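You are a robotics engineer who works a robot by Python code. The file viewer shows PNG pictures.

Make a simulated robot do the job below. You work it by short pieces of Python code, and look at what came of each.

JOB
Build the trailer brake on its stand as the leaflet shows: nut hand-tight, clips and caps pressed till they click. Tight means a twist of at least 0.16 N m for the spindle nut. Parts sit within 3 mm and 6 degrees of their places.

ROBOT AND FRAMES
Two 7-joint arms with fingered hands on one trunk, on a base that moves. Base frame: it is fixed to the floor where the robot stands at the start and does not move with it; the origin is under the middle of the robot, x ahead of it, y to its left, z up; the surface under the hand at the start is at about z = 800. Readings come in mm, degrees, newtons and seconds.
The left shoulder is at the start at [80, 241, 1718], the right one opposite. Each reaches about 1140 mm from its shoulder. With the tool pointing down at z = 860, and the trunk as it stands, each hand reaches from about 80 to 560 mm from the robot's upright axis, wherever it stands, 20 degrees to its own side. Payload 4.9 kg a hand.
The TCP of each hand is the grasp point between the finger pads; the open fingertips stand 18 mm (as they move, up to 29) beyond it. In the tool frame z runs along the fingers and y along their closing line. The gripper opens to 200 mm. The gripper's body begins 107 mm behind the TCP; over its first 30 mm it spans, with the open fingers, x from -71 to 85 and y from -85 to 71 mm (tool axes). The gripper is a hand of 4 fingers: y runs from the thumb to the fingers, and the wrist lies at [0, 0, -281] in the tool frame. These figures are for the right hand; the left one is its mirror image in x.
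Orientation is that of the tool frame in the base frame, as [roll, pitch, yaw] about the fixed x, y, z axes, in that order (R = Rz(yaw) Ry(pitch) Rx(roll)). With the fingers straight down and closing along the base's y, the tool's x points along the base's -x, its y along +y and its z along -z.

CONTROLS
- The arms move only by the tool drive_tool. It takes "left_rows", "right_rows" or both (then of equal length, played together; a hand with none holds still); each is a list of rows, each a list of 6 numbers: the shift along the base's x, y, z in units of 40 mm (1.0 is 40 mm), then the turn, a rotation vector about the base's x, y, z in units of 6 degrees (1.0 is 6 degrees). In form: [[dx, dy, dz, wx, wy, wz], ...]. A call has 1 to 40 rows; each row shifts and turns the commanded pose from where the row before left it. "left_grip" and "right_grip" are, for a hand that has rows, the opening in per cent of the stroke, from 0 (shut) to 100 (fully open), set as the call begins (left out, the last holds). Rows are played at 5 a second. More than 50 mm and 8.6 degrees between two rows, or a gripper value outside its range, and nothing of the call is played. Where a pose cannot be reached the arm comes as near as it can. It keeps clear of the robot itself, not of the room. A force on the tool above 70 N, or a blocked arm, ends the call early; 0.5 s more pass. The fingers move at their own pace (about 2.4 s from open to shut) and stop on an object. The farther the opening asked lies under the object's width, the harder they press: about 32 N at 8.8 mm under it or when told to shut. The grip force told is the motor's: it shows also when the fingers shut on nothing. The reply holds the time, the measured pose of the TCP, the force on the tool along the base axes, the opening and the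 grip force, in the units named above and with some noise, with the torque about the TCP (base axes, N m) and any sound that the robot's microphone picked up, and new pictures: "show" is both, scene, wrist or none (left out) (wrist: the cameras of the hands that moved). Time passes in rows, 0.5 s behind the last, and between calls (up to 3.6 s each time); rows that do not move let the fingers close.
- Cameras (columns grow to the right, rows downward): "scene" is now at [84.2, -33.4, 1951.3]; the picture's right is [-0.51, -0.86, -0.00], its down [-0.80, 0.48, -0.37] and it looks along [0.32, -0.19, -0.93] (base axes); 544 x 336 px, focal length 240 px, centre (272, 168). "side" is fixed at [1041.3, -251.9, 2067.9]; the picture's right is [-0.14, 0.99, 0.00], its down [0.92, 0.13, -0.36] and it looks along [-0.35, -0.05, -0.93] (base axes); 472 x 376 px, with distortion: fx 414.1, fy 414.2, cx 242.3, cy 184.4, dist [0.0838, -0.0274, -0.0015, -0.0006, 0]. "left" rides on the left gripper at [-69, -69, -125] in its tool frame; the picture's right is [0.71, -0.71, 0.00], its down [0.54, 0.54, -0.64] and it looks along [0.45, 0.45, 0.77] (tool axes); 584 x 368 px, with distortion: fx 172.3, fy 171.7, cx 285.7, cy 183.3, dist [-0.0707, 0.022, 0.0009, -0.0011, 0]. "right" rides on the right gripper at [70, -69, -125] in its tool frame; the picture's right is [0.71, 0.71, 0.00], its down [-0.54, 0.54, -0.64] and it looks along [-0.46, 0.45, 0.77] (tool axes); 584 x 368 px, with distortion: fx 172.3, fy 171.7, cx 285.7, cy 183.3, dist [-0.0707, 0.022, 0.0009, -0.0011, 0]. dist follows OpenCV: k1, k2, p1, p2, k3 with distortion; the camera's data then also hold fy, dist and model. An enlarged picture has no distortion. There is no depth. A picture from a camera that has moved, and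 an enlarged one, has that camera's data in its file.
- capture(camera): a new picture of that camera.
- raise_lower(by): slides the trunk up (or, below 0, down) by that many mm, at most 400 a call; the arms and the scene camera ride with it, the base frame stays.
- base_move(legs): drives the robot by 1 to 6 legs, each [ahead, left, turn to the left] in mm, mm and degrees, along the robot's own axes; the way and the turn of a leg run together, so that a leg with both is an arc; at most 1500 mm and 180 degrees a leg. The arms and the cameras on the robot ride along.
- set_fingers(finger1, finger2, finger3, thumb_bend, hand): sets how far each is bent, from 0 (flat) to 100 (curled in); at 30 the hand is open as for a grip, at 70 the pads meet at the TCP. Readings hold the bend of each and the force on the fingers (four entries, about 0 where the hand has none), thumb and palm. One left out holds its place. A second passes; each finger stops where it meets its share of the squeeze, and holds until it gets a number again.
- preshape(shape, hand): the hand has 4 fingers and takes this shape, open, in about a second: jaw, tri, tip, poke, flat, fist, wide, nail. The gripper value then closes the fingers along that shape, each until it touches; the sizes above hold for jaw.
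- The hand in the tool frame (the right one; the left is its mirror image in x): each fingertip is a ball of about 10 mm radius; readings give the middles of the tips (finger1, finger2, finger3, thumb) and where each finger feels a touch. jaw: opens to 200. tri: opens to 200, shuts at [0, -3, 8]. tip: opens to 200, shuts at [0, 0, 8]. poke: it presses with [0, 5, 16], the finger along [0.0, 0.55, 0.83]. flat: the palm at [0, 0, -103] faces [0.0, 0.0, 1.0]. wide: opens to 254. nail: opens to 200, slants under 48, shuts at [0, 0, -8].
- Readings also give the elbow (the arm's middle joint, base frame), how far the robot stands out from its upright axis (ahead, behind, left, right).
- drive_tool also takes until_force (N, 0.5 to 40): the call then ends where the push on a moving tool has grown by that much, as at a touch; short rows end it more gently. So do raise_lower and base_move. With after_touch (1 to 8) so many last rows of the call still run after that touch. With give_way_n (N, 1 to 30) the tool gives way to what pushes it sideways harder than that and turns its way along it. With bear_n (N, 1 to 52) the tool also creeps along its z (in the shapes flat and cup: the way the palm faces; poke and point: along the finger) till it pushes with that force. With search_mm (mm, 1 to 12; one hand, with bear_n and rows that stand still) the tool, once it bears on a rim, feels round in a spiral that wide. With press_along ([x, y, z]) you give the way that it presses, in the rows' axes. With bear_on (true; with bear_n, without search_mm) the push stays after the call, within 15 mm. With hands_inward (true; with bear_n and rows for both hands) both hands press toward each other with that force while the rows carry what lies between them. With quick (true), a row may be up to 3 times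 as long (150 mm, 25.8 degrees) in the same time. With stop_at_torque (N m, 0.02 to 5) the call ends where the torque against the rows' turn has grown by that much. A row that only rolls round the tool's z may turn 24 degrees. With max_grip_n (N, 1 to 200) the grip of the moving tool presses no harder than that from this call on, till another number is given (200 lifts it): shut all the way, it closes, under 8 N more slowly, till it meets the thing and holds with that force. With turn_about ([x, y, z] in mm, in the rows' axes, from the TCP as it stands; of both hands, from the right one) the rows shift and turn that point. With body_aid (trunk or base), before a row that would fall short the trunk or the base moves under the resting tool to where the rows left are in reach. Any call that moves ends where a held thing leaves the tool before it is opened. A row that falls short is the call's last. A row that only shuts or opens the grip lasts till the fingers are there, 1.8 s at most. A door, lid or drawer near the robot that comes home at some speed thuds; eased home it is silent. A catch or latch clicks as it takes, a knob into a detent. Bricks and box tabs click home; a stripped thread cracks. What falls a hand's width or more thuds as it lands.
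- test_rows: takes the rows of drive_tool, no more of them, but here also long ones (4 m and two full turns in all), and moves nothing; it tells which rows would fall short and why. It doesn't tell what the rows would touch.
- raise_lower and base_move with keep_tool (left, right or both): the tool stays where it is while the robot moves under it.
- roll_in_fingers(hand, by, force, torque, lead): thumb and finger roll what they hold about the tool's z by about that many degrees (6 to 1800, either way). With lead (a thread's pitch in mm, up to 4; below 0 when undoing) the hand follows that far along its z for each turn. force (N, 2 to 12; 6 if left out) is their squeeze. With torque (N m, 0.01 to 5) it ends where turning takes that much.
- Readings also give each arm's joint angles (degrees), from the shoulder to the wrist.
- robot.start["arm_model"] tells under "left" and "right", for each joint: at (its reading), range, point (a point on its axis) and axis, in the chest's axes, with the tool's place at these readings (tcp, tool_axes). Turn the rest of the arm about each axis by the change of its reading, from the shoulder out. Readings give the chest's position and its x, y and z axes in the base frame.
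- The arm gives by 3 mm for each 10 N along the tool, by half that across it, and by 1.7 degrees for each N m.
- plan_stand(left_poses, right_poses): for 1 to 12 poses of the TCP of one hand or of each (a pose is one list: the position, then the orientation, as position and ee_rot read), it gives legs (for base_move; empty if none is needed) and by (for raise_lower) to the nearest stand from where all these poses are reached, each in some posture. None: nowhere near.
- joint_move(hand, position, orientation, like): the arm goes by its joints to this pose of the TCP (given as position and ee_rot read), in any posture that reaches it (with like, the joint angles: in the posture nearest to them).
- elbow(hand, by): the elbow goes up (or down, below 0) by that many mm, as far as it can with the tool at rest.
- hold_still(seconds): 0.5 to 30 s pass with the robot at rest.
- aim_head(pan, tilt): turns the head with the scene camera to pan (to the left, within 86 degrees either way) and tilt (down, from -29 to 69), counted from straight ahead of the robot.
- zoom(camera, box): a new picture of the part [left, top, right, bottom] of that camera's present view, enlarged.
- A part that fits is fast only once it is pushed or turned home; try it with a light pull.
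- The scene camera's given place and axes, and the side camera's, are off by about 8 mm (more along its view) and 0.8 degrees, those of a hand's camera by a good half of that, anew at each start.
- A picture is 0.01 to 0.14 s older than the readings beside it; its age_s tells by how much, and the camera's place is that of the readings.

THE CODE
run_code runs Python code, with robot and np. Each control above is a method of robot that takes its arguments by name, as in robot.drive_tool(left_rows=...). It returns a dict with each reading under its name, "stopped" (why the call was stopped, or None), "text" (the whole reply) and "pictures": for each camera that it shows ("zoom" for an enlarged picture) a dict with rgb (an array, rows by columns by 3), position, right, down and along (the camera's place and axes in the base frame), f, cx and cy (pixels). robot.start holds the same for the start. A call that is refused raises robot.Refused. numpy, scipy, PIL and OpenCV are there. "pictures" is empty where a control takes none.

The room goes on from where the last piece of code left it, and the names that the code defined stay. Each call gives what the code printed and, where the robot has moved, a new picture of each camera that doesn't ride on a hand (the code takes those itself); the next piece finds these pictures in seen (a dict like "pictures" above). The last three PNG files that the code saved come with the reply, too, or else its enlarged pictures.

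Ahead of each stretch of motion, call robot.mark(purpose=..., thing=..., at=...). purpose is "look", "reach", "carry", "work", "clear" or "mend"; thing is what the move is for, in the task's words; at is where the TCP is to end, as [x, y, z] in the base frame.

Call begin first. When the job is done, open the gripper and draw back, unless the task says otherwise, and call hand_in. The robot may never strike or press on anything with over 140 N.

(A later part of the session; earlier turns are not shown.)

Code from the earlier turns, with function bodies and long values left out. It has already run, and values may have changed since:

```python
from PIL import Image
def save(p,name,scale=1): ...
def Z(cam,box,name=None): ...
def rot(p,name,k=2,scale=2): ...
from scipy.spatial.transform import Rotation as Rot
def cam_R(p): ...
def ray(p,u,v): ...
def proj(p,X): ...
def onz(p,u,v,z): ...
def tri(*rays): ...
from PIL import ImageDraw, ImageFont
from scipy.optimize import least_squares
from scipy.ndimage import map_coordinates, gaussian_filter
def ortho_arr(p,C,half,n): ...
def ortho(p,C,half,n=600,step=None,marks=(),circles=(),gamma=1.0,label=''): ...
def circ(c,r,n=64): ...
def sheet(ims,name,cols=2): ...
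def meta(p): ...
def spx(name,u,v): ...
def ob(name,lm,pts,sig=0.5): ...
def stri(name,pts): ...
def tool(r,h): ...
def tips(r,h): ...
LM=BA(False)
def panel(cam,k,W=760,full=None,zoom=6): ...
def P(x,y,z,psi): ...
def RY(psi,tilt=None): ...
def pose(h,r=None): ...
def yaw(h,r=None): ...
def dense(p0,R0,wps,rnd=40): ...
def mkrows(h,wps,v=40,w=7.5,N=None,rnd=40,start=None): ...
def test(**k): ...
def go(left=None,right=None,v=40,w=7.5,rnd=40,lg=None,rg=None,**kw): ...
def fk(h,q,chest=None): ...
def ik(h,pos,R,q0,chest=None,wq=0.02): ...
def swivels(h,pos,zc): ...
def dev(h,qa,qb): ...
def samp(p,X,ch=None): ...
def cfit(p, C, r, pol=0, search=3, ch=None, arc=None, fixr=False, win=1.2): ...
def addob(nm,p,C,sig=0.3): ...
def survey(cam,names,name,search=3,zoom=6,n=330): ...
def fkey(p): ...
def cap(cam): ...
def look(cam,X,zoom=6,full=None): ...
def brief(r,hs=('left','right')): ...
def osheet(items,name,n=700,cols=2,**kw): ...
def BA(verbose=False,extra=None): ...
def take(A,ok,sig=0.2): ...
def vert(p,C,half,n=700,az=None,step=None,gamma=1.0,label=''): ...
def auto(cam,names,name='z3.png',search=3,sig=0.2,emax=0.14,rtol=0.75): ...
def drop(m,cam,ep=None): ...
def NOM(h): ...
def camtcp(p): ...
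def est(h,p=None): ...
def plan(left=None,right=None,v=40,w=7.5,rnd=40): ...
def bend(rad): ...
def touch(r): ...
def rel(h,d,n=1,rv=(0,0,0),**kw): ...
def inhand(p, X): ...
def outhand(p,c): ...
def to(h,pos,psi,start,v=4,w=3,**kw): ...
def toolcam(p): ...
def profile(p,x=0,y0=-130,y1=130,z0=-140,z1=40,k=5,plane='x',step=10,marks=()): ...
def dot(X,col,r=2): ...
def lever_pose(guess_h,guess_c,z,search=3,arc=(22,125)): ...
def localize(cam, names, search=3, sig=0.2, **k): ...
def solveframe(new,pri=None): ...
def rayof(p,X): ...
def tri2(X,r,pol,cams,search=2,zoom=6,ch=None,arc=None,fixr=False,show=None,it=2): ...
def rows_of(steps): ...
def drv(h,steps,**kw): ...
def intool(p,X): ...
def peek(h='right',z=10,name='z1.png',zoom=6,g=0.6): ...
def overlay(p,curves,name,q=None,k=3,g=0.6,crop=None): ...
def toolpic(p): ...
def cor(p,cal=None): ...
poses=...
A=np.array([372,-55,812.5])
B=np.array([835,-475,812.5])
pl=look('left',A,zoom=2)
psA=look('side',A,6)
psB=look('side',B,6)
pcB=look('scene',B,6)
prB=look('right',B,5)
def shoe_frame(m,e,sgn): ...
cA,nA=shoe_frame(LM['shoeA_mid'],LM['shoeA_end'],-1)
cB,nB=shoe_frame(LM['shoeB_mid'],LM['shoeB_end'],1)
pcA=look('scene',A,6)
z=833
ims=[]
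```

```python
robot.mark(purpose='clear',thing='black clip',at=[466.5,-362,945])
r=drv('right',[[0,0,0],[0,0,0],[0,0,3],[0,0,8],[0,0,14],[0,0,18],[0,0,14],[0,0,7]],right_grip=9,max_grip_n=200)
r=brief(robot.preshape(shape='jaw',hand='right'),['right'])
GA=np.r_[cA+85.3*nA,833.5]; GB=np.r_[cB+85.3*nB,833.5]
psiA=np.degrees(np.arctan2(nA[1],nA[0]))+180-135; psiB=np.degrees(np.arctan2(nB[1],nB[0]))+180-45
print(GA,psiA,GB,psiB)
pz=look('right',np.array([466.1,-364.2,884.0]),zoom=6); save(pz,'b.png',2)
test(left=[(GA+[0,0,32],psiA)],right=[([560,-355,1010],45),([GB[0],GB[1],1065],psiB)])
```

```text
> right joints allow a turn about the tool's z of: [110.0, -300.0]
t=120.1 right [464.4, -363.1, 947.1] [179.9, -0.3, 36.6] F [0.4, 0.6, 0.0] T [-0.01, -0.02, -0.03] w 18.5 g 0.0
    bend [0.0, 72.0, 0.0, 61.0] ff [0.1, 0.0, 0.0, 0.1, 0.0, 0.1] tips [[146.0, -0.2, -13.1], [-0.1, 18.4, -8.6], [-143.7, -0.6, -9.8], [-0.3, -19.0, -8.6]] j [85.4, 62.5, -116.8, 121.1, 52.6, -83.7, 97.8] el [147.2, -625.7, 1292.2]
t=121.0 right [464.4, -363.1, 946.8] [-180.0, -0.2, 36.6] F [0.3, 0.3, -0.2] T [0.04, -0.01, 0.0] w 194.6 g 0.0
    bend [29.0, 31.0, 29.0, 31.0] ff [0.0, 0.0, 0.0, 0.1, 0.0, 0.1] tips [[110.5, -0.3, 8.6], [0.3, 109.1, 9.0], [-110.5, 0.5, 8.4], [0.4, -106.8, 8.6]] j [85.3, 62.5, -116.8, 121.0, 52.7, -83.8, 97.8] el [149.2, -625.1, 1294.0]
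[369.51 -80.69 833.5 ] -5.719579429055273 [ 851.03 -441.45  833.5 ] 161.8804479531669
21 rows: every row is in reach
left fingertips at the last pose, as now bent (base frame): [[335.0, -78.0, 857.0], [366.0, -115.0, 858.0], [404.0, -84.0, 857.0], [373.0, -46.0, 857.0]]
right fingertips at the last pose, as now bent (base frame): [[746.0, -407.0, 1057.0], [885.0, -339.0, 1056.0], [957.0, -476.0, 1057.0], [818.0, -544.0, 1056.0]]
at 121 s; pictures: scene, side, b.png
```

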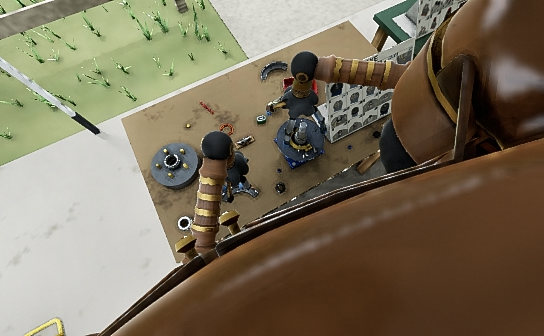

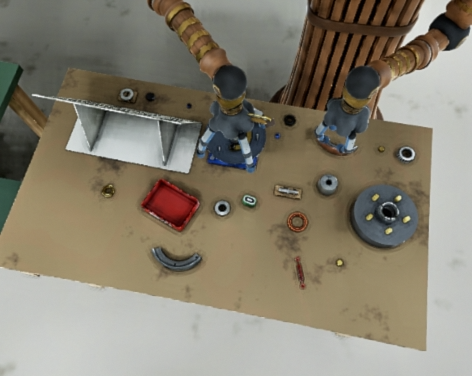

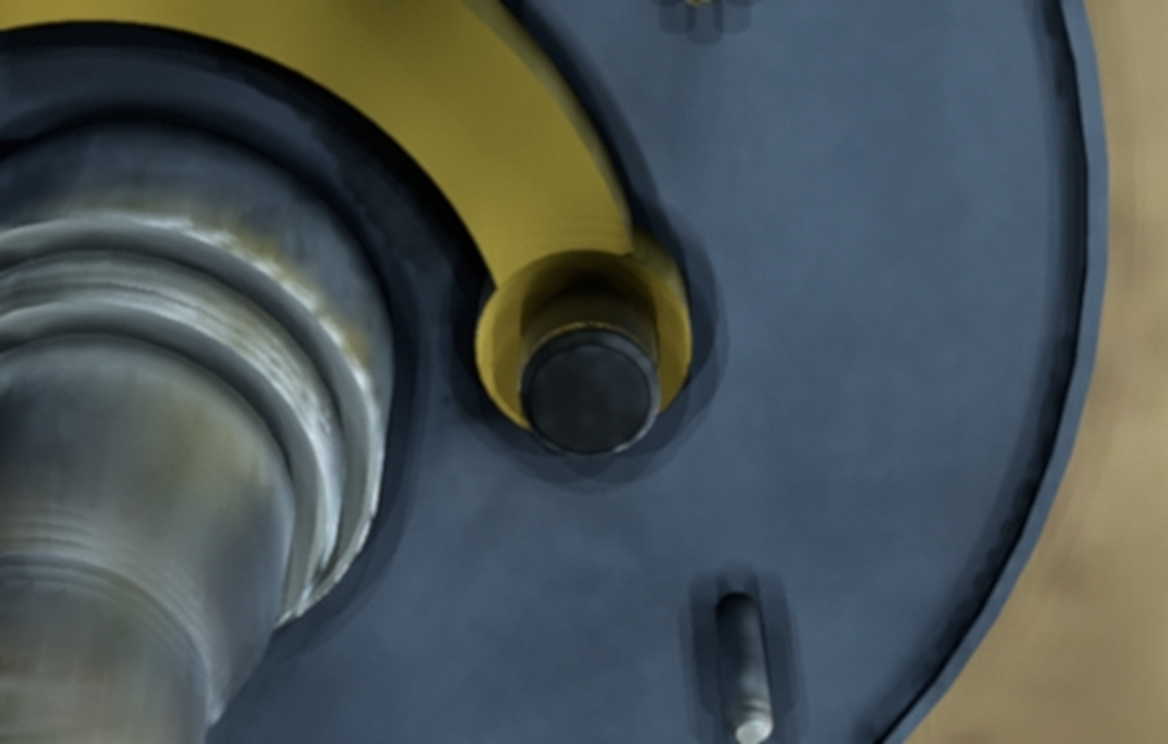

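```python
robot.mark(purpose='reach',thing='left brake shoe (right hand on its way to the other shoe)',at=[float(x) for x in GA])
r=go(left=[(GA+[0,0,30],psiA)],right=[([510,-360,1015],38),([GB[0],GB[1],1065],psiB)],lg=20,rg=20)
ims=localize('left',['shoeA_mid','shoeA_end','sp_top','gcap','obear'])
f=cap('left'); print(est('left',f)[0])
pl=look('left',GA,zoom=2.5,full=f)
sheet([ortho(pl,np.r_[GA[:2],832.5],60,600,circles=[(np.r_[cA,832.5],82),(np.r_[cA,832.5],88.7)],marks=[np.r_[GA[:2],832.5]]),ortho(pl,np.r_[GA[:2],812.5],60,600,circles=[(LM['shoeA_mid'],2.9),(LM['shoeA_end'],2.9)])],'a.png',2)
save(f,'b.png',2)
```

```text
> left joints allow a turn about the tool's z of: [120.0, -220.0]
  > right joints allow a turn about the tool's z of: [230.0, -110.0]
t=125.7 left [368.6, -79.7, 861.8] [-179.9, 0.2, -5.4] F [-0.3, -0.4, -0.8] T [-0.03, 0.01, -0.01] w 39.5 g 0.0
    bend [62.0, 62.0, 62.0, 62.0] ff [0.1, 0.0, 0.1, 0.0, 0.1, 0.0] tips [[-29.9, -0.2, 8.8], [0.5, 30.1, 7.4], [30.0, 0.1, 8.3], [0.7, -30.5, 8.3]] j [-33.2, -2.5, -14.4, 108.5, -0.7, -106.1, -47.9] el [91.0, 220.1, 1066.8]
t=125.7 right [850.6, -443.0, 1065.4] [179.7, -0.4, 161.8] F [-0.5, -1.5, 0.7] T [0.07, -0.01, -0.05] w 39.0 g 0.0
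    bend [62.0, 62.0, 62.0, 62.0] ff [0.0, 0.0, 0.0, 0.0, 0.0, 0.0] tips [[30.5, 0.2, 7.5], [0.8, 29.0, 8.2], [-29.0, 0.0, 8.7], [-0.1, -30.6, 7.7]] j [39.2, 79.1, -95.3, 50.0, 85.2, -79.0, -60.0] el [443.0, -487.1, 1425.6]
left shoeA_mid [-0.15 -1.79] r 2.40 e 0.14 --
left shoeA_end [-0.35 -1.28] r 1.92 e 0.12 --
left gcap [-2.98 -3.71] r 11.10 e 0.31 --
left obear [ 2.06 -5.08] r 13.50 e 0.06 ok
frame ('left', 57) [ 1.05 -0.81  0.39  0.08  0.08 -0.05] res 0.1802605221008946
[368.55 -79.94 861.78]
at 126 s; pictures: scene, side, a.png, b.png
```

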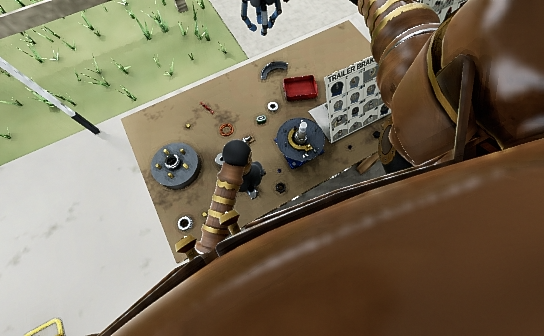

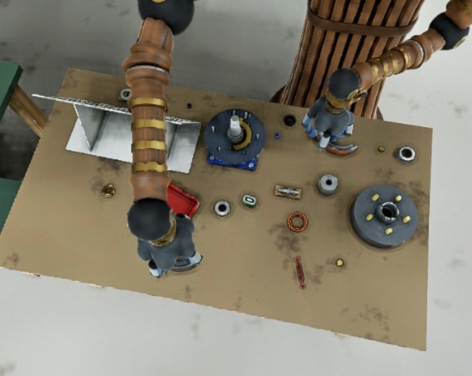

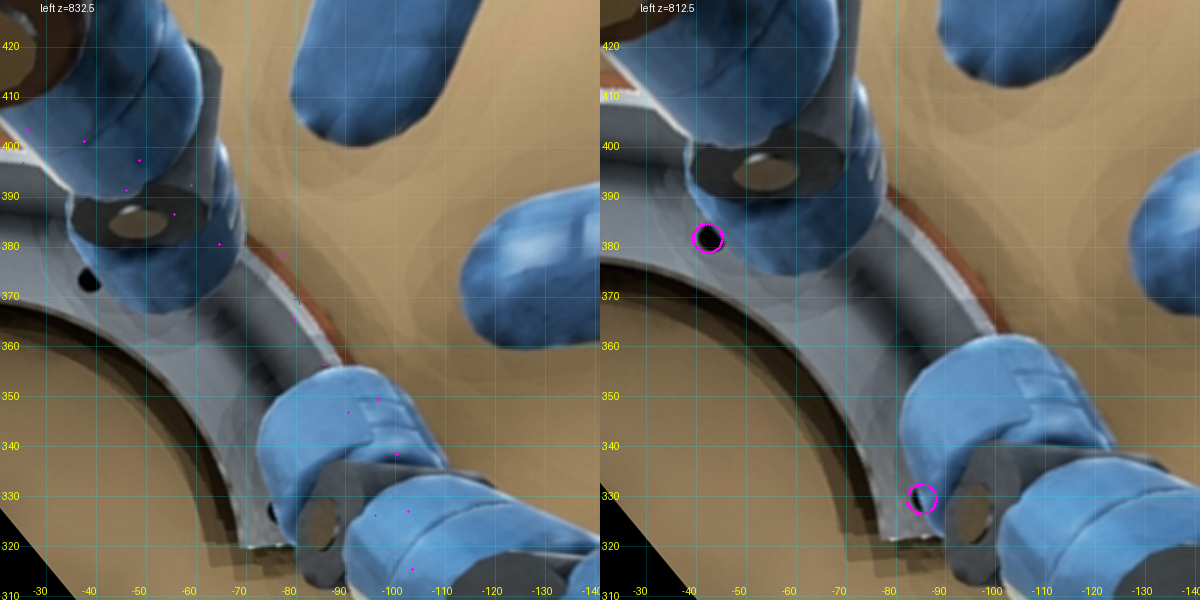

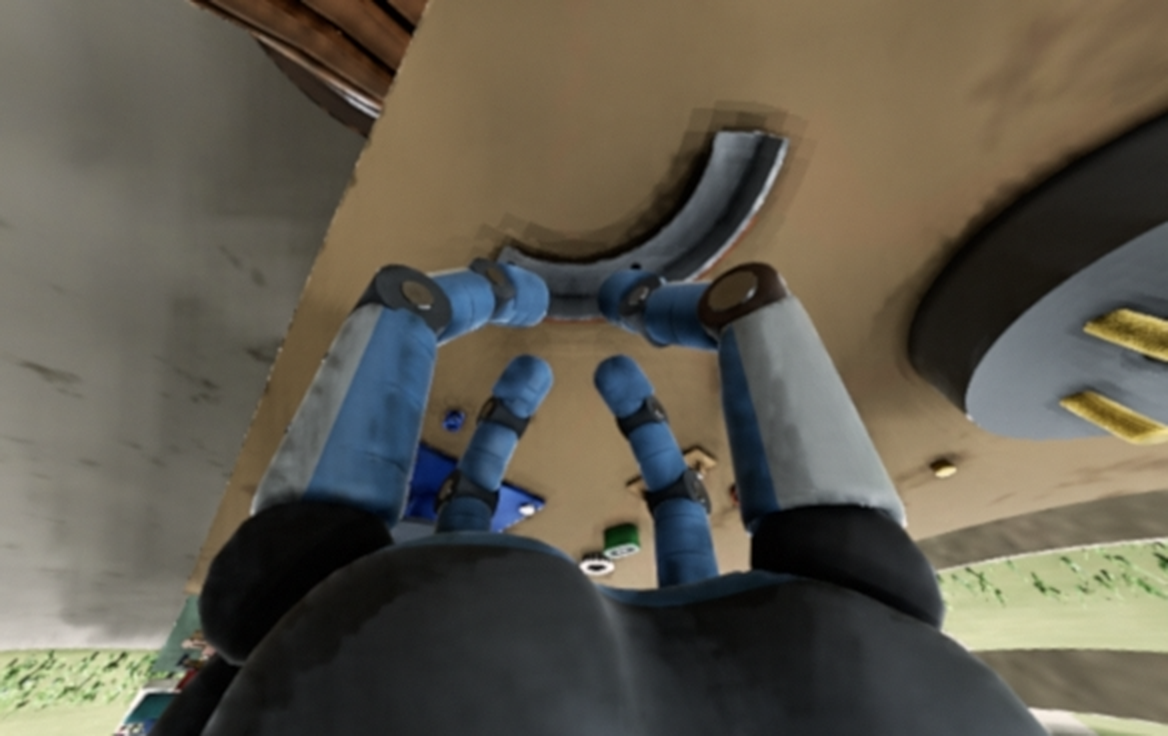

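```python
st=est('left',f)
r=to('left',GA,psiA,st,v=9,until_force=4)
if r['stopped'] is None:
    r=drv('left',[[0,0,0]]*3,left_grip=0)
f=cap('left'); print(camtcp(f)[0]); save(f,'b.png',2)
p=peek('left',z=20,name='a.png',zoom=3,g=0.9)
```

```text
> left joints allow a turn about the tool's z of: [120.0, -220.0]
t=127.4 left [370.9, -83.0, 835.4] [-179.8, 0.2, -5.9] F [-0.9, 0.3, 0.2] T [0.0, -0.03, 0.03] w 39.5 g 0.0
    bend [62.0, 62.0, 62.0, 62.0] ff [0.0, 0.0, 0.1, 0.0, 0.0, 0.0] tips [[-29.9, -0.2, 8.8], [0.5, 30.1, 7.4], [30.0, 0.1, 8.3], [0.7, -30.5, 8.3]] j [-33.1, -2.7, -14.4, 104.9, -0.7, -102.3, -48.5] el [89.8, 224.0, 1067.5]
  > left joints allow a turn about the tool's z of: [120.0, -220.0]
t=130.7 left [371.3, -82.8, 834.1] [-179.9, 0.1, -5.9] F [0.3, -0.4, -0.4] T [-0.04, 0.06, 0.03] w 13.8 g 31.5
    bend [71.0, 71.0, 71.0, 67.0] ff [38.6, 33.3, 26.6, 0.0, 26.9, 0.0] tips [[-10.2, -3.8, 4.8], [2.2, 10.1, 6.0], [10.4, 3.3, 6.1], [0.2, -13.2, 5.1]] j [-33.1, -2.8, -14.4, 105.0, -0.7, -102.2, -48.6] el [89.8, 224.0, 1067.5]
left_touch: [[-6.6, -0.2, 5.1], [0.3, 6.3, 7.9], [6.2, 1.3, 7.8], [1.4, -9.1, 4.6]]
[370.35 -81.56 834.13]
at 131 s; pictures: scene, side, b.png, a.png
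```

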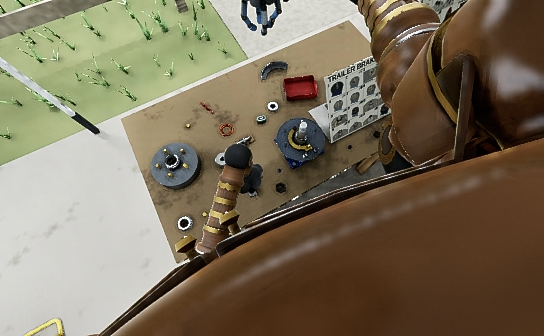

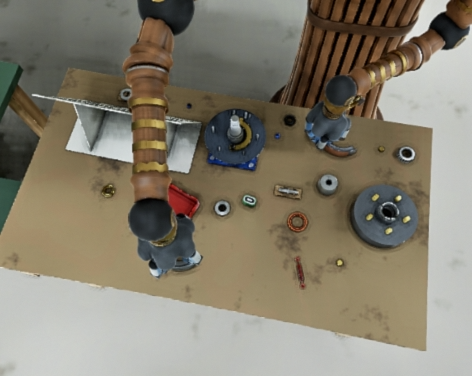

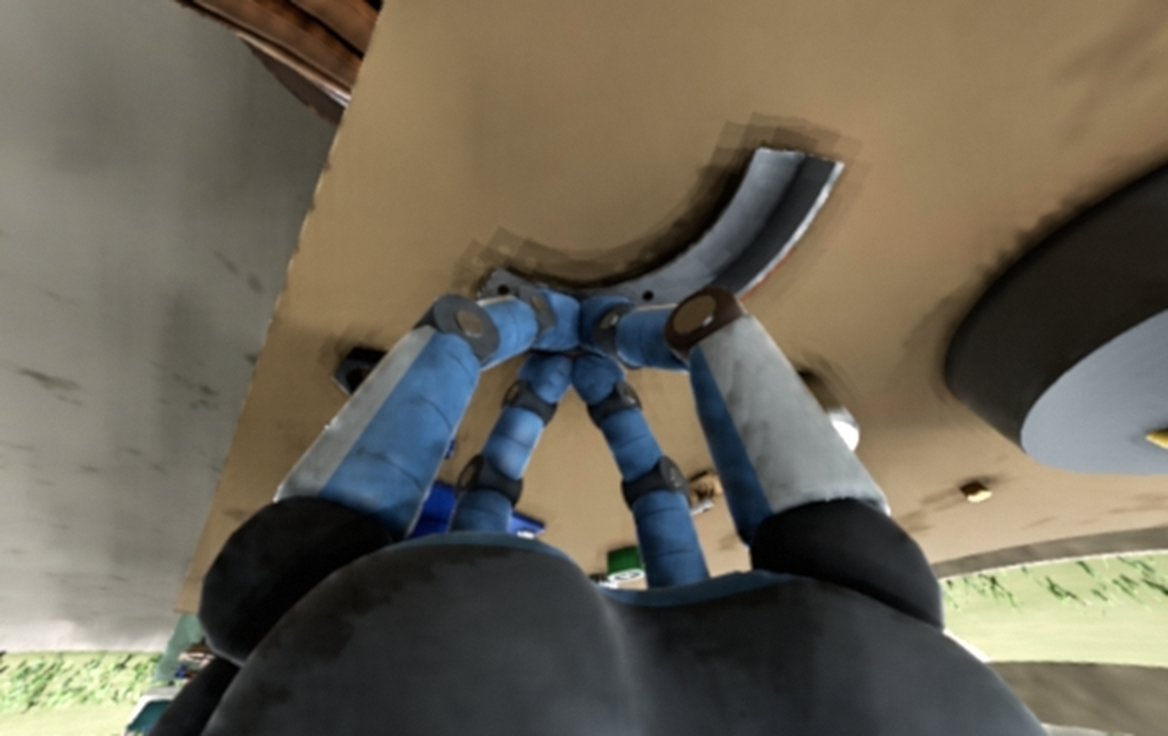

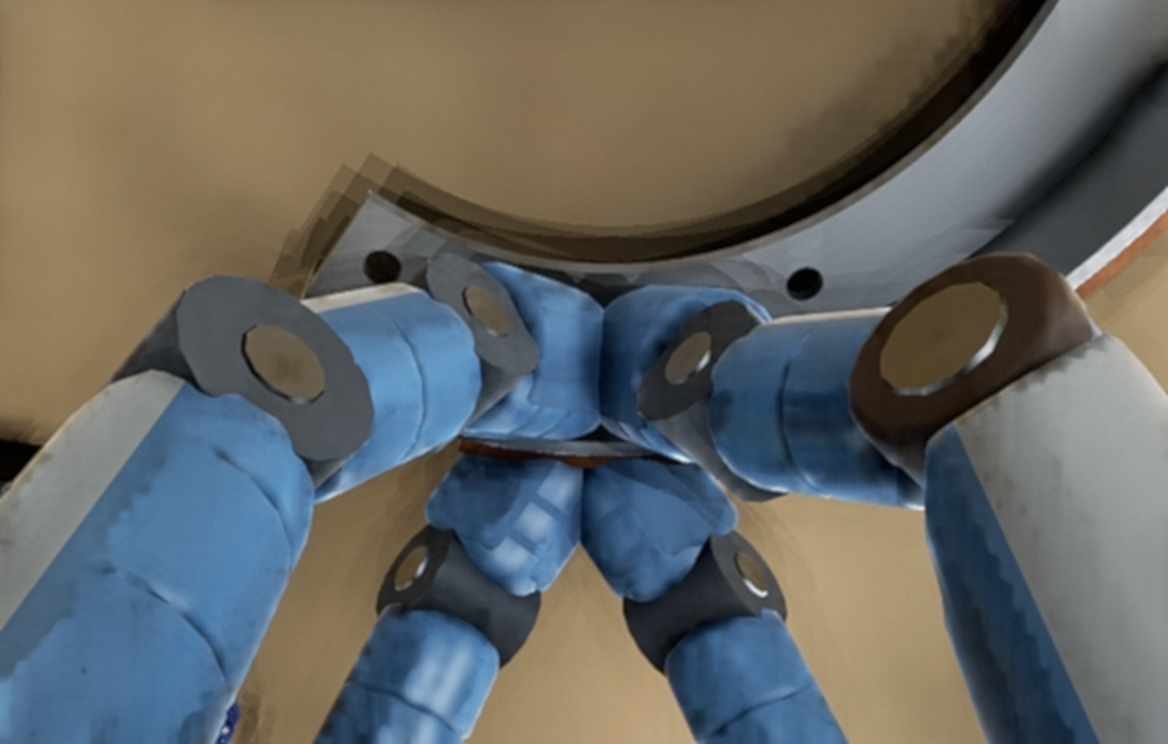

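```python
def holes(h,guess,r=2.7,search=4,name='a.png',f=None,show=True):
    f=f or cap(h); out=[]; ims=[]
    for g in guess:
        p=look(h,g,6,f); C,rr,e=cfit(p,g,r,1,search); out.append(C); print('hole',C,'r %.2f e %.2f'%(rr,e),'tool',intool(p,C)); ims.append(ortho(p,C,10,400,circles=[(C,rr)]))
    print('dist',np.linalg.norm(out[0]-out[-1]))
    if show: sheet(ims,name,cols=len(ims))
    return out,f
H0,f0=holes('left',[LM['shoeA_mid'],LM['shoeA_end']],search=5)
HA=[inhand(f0,c) for c in H0]
p0=look('left',camtcp(f0)[0]+[0,0,-20],2,f0)
robot.mark(purpose='carry',thing='left brake shoe',at=[463.5,-289,905])
r=drv('left',[[0,0,3],[0,0,7],[0,0,10],[0,0,8]])
f1=cap('left')
H1,_=holes('left',[outhand(f1,c) for c in HA],search=3,f=f1,name='c.png')
p1=look('left',camtcp(f1)[0]+[0,0,-20],2,f1)
Image.fromarray(np.vstack([p0['rgb'],p1['rgb']])).resize((1168,1480),Image.LANCZOS).save('b.png')
```

```text
hole [387.08 -44.6  812.46] r 2.50 e 0.14 tool [ 12.84 -38.5   21.64]
hole [332.18 -86.22 812.72] r 3.07 e 0.05 tool [-37.48   8.55  21.43]
dist 68.89338733255447
  > left joints allow a turn about the tool's z of: [120.0, -220.0]
t=132.0 left [368.6, -82.5, 863.3] [179.8, -0.2, -5.9] F [-1.1, -0.2, -1.6] T [-0.07, -0.02, 0.0] w 13.8 g 32.2
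    bend [71.0, 71.0, 71.0, 67.0] ff [42.0, 36.3, 30.1, 0.0, 27.8, 0.1] tips [[-9.4, -2.3, 5.2], [2.2, 10.1, 6.0], [10.4, 3.3, 6.1], [0.2, -13.2, 5.1]] j [-33.1, -2.6, -14.6, 109.0, -0.7, -106.0, -48.3] el [90.0, 221.4, 1067.1]
left_touch: [[-6.3, 0.3, 5.4], [0.6, 6.3, 8.6], [5.9, 1.0, 8.0], [2.7, -8.7, 4.6]]
hole [384.7  -45.08 842.25] r 3.05 e 0.03 tool [ 13.05 -38.03  21.65]
hole [329.46 -86.74 842.45] r 3.01 e 0.09 tool [-37.55   9.15  21.43]
dist 69.1799816400406
at 132 s; pictures: scene, side, a.png, c.png, b.png
```

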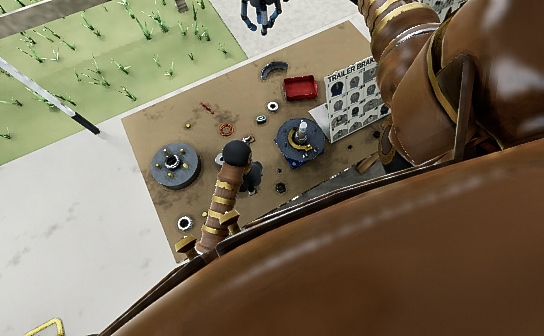

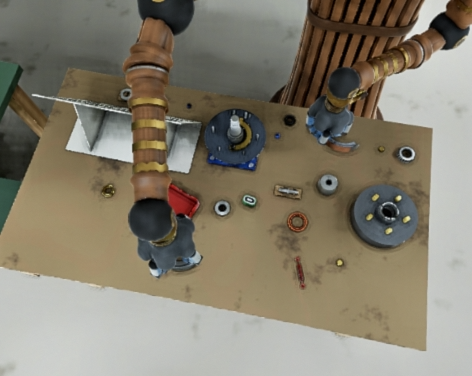

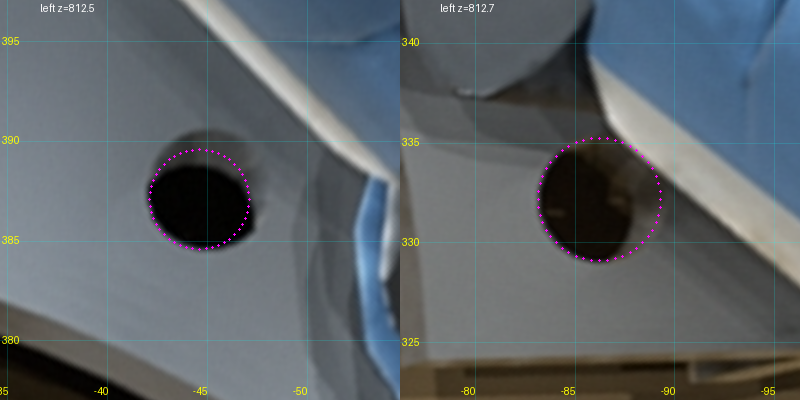

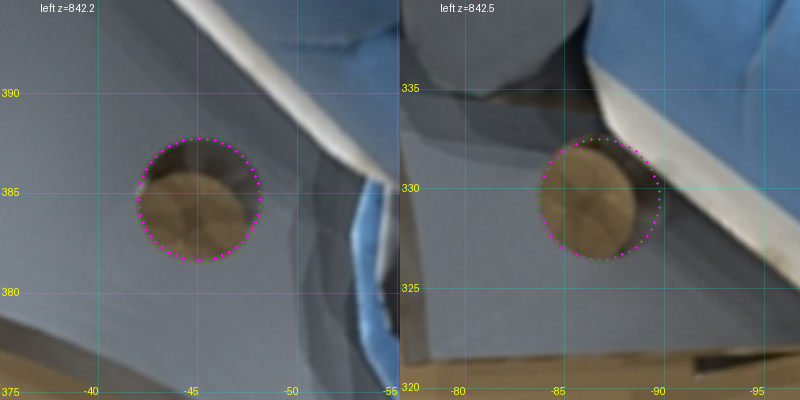

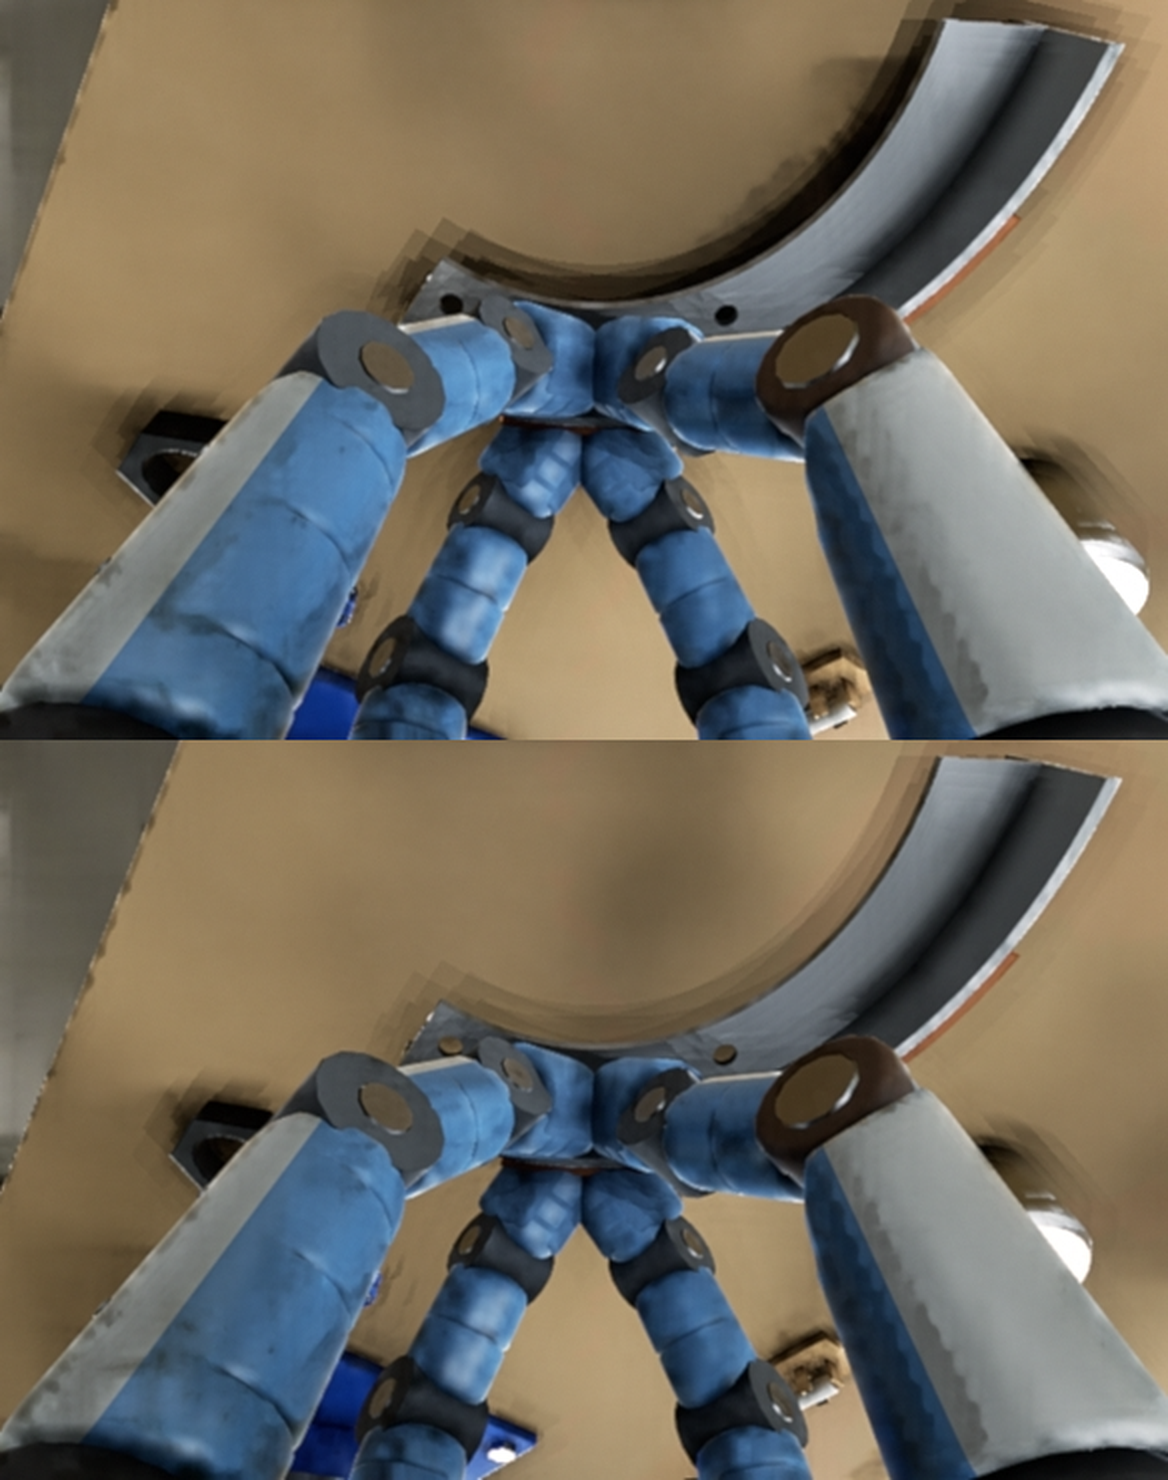

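```python
from scipy.ndimage import map_coordinates, gaussian_filter1d
def gray(p):
    if 'g_' not in p: p['g_']=gaussian_filter(p['rgb'].astype(float),(0.8,0.8,0))
    return p['g_']
def edge_obs(p,X,T,k):
    q=cor(p); u=proj(q,X); u2=proj(q,X+T*0.3); t=u2-u; t/=np.linalg.norm(t,axis=1)[:,None]+1e-9; n=np.stack([-t[:,1],t[:,0]],1)
    s=np.arange(-k,k+.01,0.25); P=u[:,None]+n[:,None]*s[None,:,None]; g=gray(p); H,W=g.shape[:2]
    v=np.stack([map_coordinates(g[...,c],[P[...,1],P[...,0]],order=1,mode='nearest') for c in range(3)],-1)
    G=np.linalg.norm(gaussian_filter1d(v,2,axis=1,order=1),axis=2)*4
    Gw=G*np.exp(-0.5*(s/(k*0.9))**2); i=Gw.argmax(1); m=G[np.arange(len(i)),i]
    w=np.clip(G-0.7*m[:,None],0,None)*(np.abs(s[None]-s[i][:,None])<2.5); e=(w*s).sum(1)/(w.sum(1)+1e-9)
    ok=(u[:,0]>k+2)&(u[:,0]<W-k-2)&(u[:,1]>k+2)&(u[:,1]<H-k-2)&(m>3)&(np.abs(e)<k-0.6)
    return u+n*e[:,None],n,ok,m
def efit(fn,x0,pics,ks=(10,6,4,3),prior=None,verbose=True):
    # fn(x,i)-> X,T in base for picture i
    x=np.array(x0,float)
    for k in ks:
        ob_=[edge_obs(p,*fn(x,i),k) for i,p in enumerate(pics)]; qs=[cor(p) for p in pics]
        def res(y):
            o=[((proj(qs[i],fn(y,i)[0])-ob_[i][0])*ob_[i][1]).sum(1)[ob_[i][2]] for i in range(len(pics))]
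            if prior is not None: o.append((y-np.array(x0))/np.array(prior)*0.5)
            return np.concatenate(o)
        s=least_squares(res,x,loss='cauchy',f_scale=max(0.5,k/8)); x=s.x
    if verbose: print('efit',np.round(x,2),'med px %.2f n %d'%(np.median(np.abs(s.fun)),len(s.fun)))
    return x
def arc(c,r,z,a0,a1,n):
    a=np.radians(np.linspace(a0,a1,n)); return np.stack([c[0]+r*np.cos(a),c[1]+r*np.sin(a),0*a+z],1),np.stack([-np.sin(a),np.cos(a),0*a],1)
def seg(a,b,n):
    a=np.array(a,float);b=np.array(b,float); t=np.linspace(0.1,0.9,n)[:,None]; return a+(b-a)*t,np.tile((b-a)/np.linalg.norm(b-a),(n,1))
def cat(L): return np.vstack([l[0] for l in L]),np.vstack([l[1] for l in L])
def pol(r,a,z): return [r*np.cos(np.radians(a)),r*np.sin(np.radians(a)),z]
def show_fit(pics,fn,x,name,cols=2,sc=1.5):
    ims=[]
    for i,p in enumerate(pics):
        im=Image.fromarray(p['rgb']).resize((int(p['rgb'].shape[1]*sc),int(p['rgb'].shape[0]*sc)),Image.LANCZOS); d=ImageDraw.Draw(im)
        for u,v in (proj(cor(p),fn(x,i)[0])+0.5)*sc: d.ellipse([u-1,v-1,u+1,v+1],fill=(255,0,255))
        ims.append(im)
    W=max(i.size[0] for i in ims);H=max(i.size[1] for i in ims); o=Image.new('RGB',(W*min(cols,len(ims)),H*((len(ims)+cols-1)//cols)))
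    for j,im in enumerate(ims): o.paste(im,((j%cols)*W,(j//cols)*H))
    o.save(name)
# shoe model: frame at centre of curvature, x through the mid hole, web top z=0; sg=+1: end hole at +angle (shoe B)
def shoe(m,sg,parts='hwer'):
    rin,rr,ht,a0,a1,ae,rh=m; L=[]
    if 'h' in parts: L+=[arc(pol(71.8,0,0),rh,0,0,345,24),arc(pol(71.8,sg*ae,0),rh,0,0,345,24)]
    if 'w' in parts: L+=[arc((0,0),rin,0,sg*(a0+1),sg*(a1-1),50)]
    if 'e' in parts: L+=[seg(pol(rin,sg*a0,0),pol(78,sg*a0,0),10),seg(pol(rin,sg*a1,0),pol(74,sg*a1,0),8),seg(pol(rr,sg*a0,0),pol(rr,sg*a0,ht),8)]
    if 'r' in parts: L+=[arc((0,0),rr,ht,sg*(a0+1),sg*(a1-1),50)]
    return cat(L)
def place(XT,t,R): return R.apply(XT[0])+t,R.apply(XT[1])
aB=np.degrees(np.arctan2(*(LM['shoeB_mid'][:2]-cB)[::-1]))
fnB=lambda x,i: place(shoe(x[3:],1),np.r_[x[:2],812.6],Rot.from_euler('z',x[2],degrees=True))
xB=efit(fnB,[cB[0],cB[1],aB,62.3,82,20,-62,62.5,56,3],[psB,pcB],ks=(6,4,3,2))
show_fit([psB,pcB],fnB,xB,'a.png',cols=1,sc=2)
```

```text
efit [ 774.87 -480.14   -1.15   62.62   82.2    19.22  -62.21   62.09   56.05    2.84] med px 0.09 n 348
at 132 s; pictures: a.png
```

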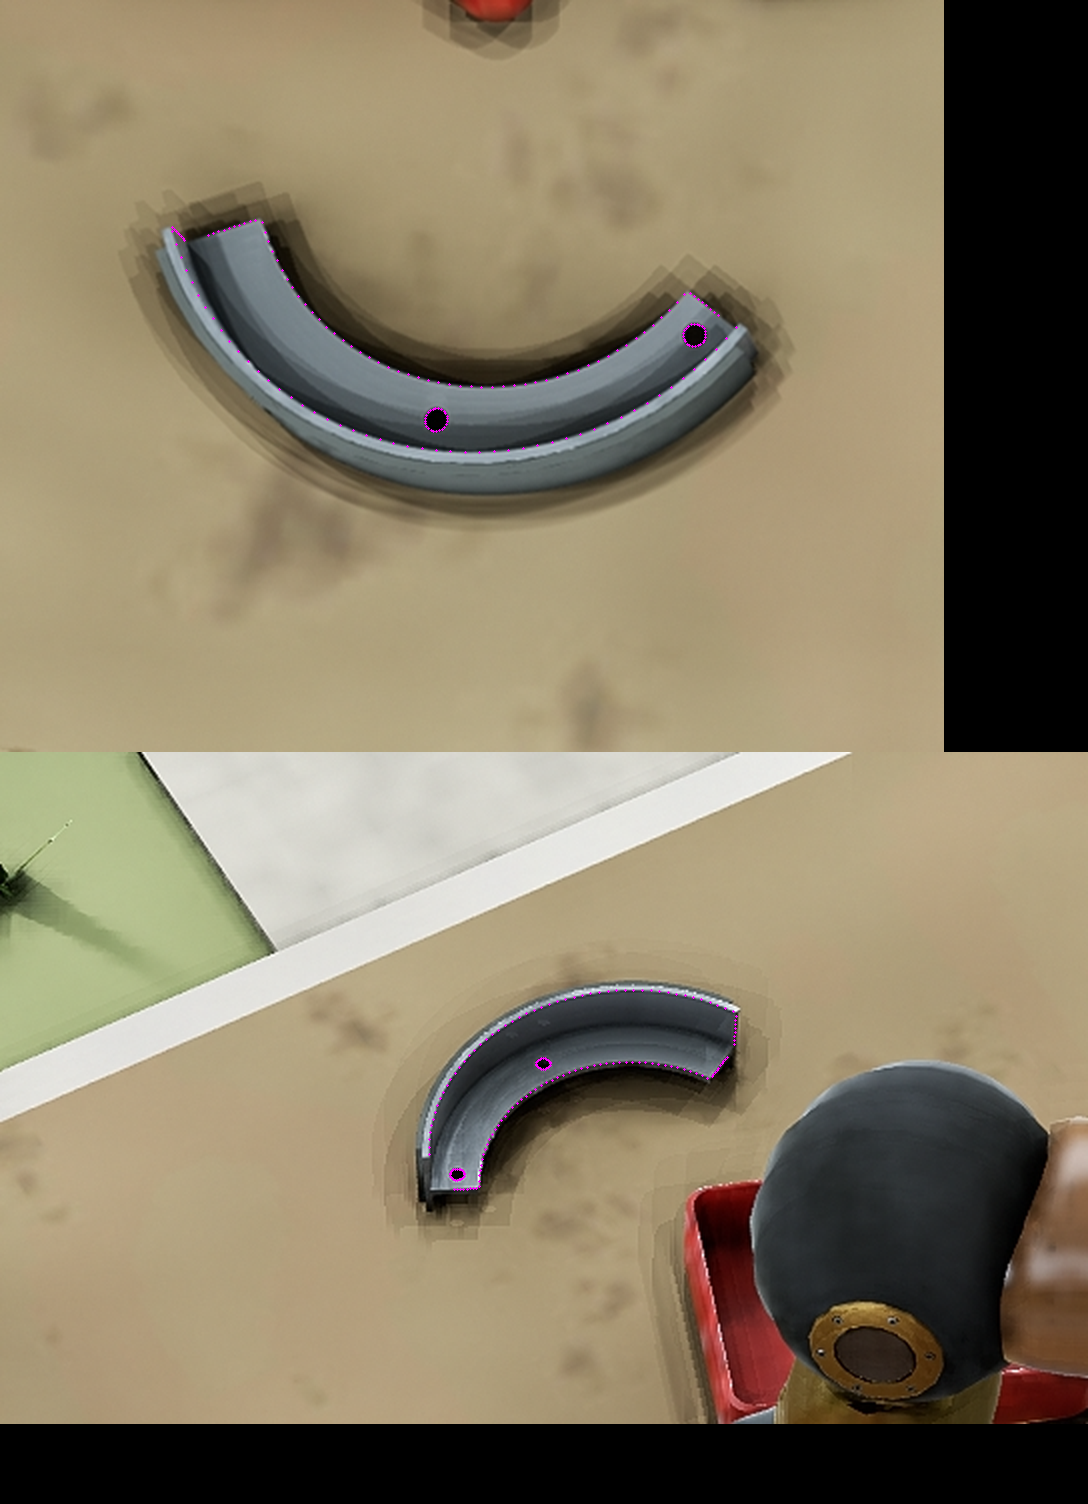

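```python
MS=[62.6,82.2,19.4,-62.1,62.1,56.05,2.95]
def shoeV(sg,view):
    rin,rr,ht,a0,a1,ae,rh=MS
    if view=='hand':
        L=[arc(pol(71.8,0,0),rh,0,0,345,24),arc(pol(71.8,sg*ae,0),rh,0,0,345,24),arc((0,0),rin,0,sg*(a0+1),sg*(a1-1),60),seg(pol(rin,sg*a0,0),pol(80,sg*a0,0),12),seg(pol(rin,sg*a1,0),pol(76,sg*a1,0),10),seg(pol(rr,sg*a0,0),pol(rr,sg*a0,ht),10),arc((0,0),rr,ht,sg*(a0+1),sg*(-15),25)]
    else:
        L=[arc((0,0),rin,0,sg*(a0+1),sg*(a1-1),40),seg(pol(rin,sg*a0,0),pol(80,sg*a0,0),12),arc((0,0),rr,ht,sg*(a0+1),sg*(0),25)]
    return cat(L)
def P6(x): return np.array(x[:3]),Rot.from_rotvec(np.radians([x[3],x[4],0]))*Rot.from_euler('z',x[5],degrees=True)
def fit_shoe(h,sg,x0,f=None,name='a.png',ks=(12,8,5,3,2),extra=()):
    f=f or cap(h); t,R=P6(x0)
    ps=[look(h,t+R.apply(pol(70,sg*30,0)),3.5,f),look(h,t+R.apply(pol(72,sg*-35,5)),3.5,f)]+list(extra)
    M=shoeV(sg,'hand'); fn=lambda x,i: place(M,*P6(x))
    x=efit(fn,x0,ps,ks=ks); show_fit(ps,fn,x,name,cols=1,sc=2); return x
c,n=shoe_frame(H1[0],H1[1],-1); a=np.degrees(np.arctan2(*(H1[0][:2]-c)[::-1]))
xA=fit_shoe('left',-1,[c[0],c[1],843.5,0,0,a],f1,ks=(20,14,8,5,3,2))
t,R=P6(xA); print([t+R.apply(pol(71.8,q,0)) for q in (0,-56,62)])
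```

```text
efit [318.89 -12.87 845.77  -1.97   1.91 -26.01] med px 0.32 n 224
[array([383.41, -44.37, 844.7 ]), array([328.92, -83.93, 847.88]), array([376.93,  29.27, 842.39])]
at 132 s; pictures: a.png
```

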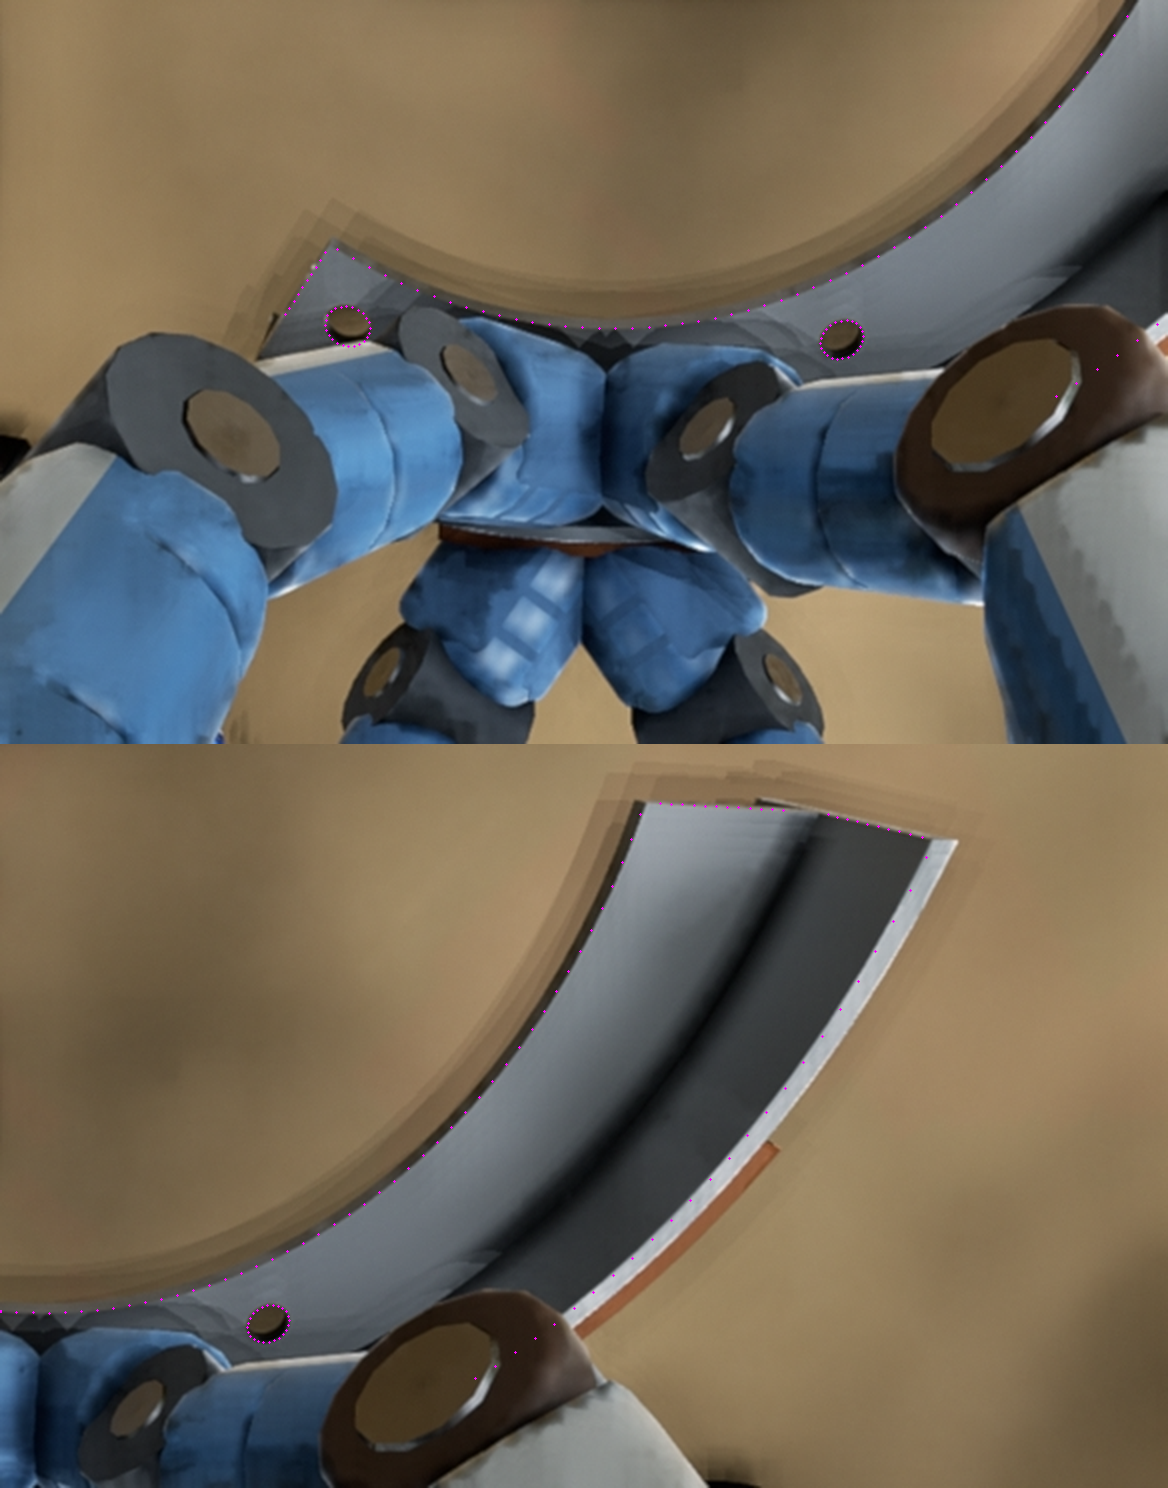

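```python
def shoeV(sg,view='hand'):
    rin,rr,ht,a0,a1,ae,rh=MS
    L=[arc(pol(71.8,0,0),rh,0,0,345,24),arc(pol(71.8,sg*ae,0),rh,0,0,345,24),arc((0,0),rin,0,sg*(a0+1),sg*(a1-1),40),arc((0,0),rin,-3,sg*(a0+1),sg*(a1-1),40),seg(pol(rin,sg*a0,0),pol(80,sg*a0,0),12),seg(pol(rin,sg*a1,0),pol(76,sg*a1,0),10),seg(pol(rr,sg*a0,0),pol(rr,sg*a0,ht),10),arc((0,0),rr,ht,sg*(a0+1),sg*(-20),25),arc((0,0),85,ht,sg*(a0+1),sg*(-20),25)]
    return cat(L)
xA=fit_shoe('left',-1,xA,f1,ks=(3,2.5,2,2))
t,R=P6(xA); print([t+R.apply(pol(71.8,q,0)) for q in (0,-56,62)])
def grasp_of(f,t,R):
    th,Rh=camtcp(f); return Rh.inv().apply(t-th),Rh.inv()*R
def hand_for(g,t,R):
    Rh=R*g[1].inv(); return t-Rh.apply(g[0]),Rh
gA=grasp_of(f1,t,R)
tS=np.array([420.08,-362.35,881.7]); RSA=Rot.from_euler('z',87.5,degrees=True)
th,Rh=hand_for(gA,tS,RSA); print(th,Rh.as_euler('xyz',degrees=True))
cur=est('left',f1)
Rm=Rot.from_euler('z',20,degrees=True)*cur[1]
wpA=[([378,-115,935],Rm),(th+[-8,25,52],Rh),(th+[0,0,29],Rh)]
test(left=wpA,rnd=25)
```

```text
efit [319.02 -12.64 845.42  -2.69   1.99 -26.15] med px 0.42 n 282
[array([383.45, -44.31, 844.67]), array([328.87, -83.7 , 848.41]), array([377.15,  29.31, 841.43])]
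[ 464.59 -290.41  898.72] [-177.37   -1.94  107.62]
19 rows: every row is in reach
left fingertips at the last pose, as now bent (base frame): [[467.0, -300.0, 922.0], [475.0, -285.0, 921.0], [466.0, -280.0, 922.0], [454.0, -294.0, 923.0]]
at 132 s; pictures: scene, side, a.png
```

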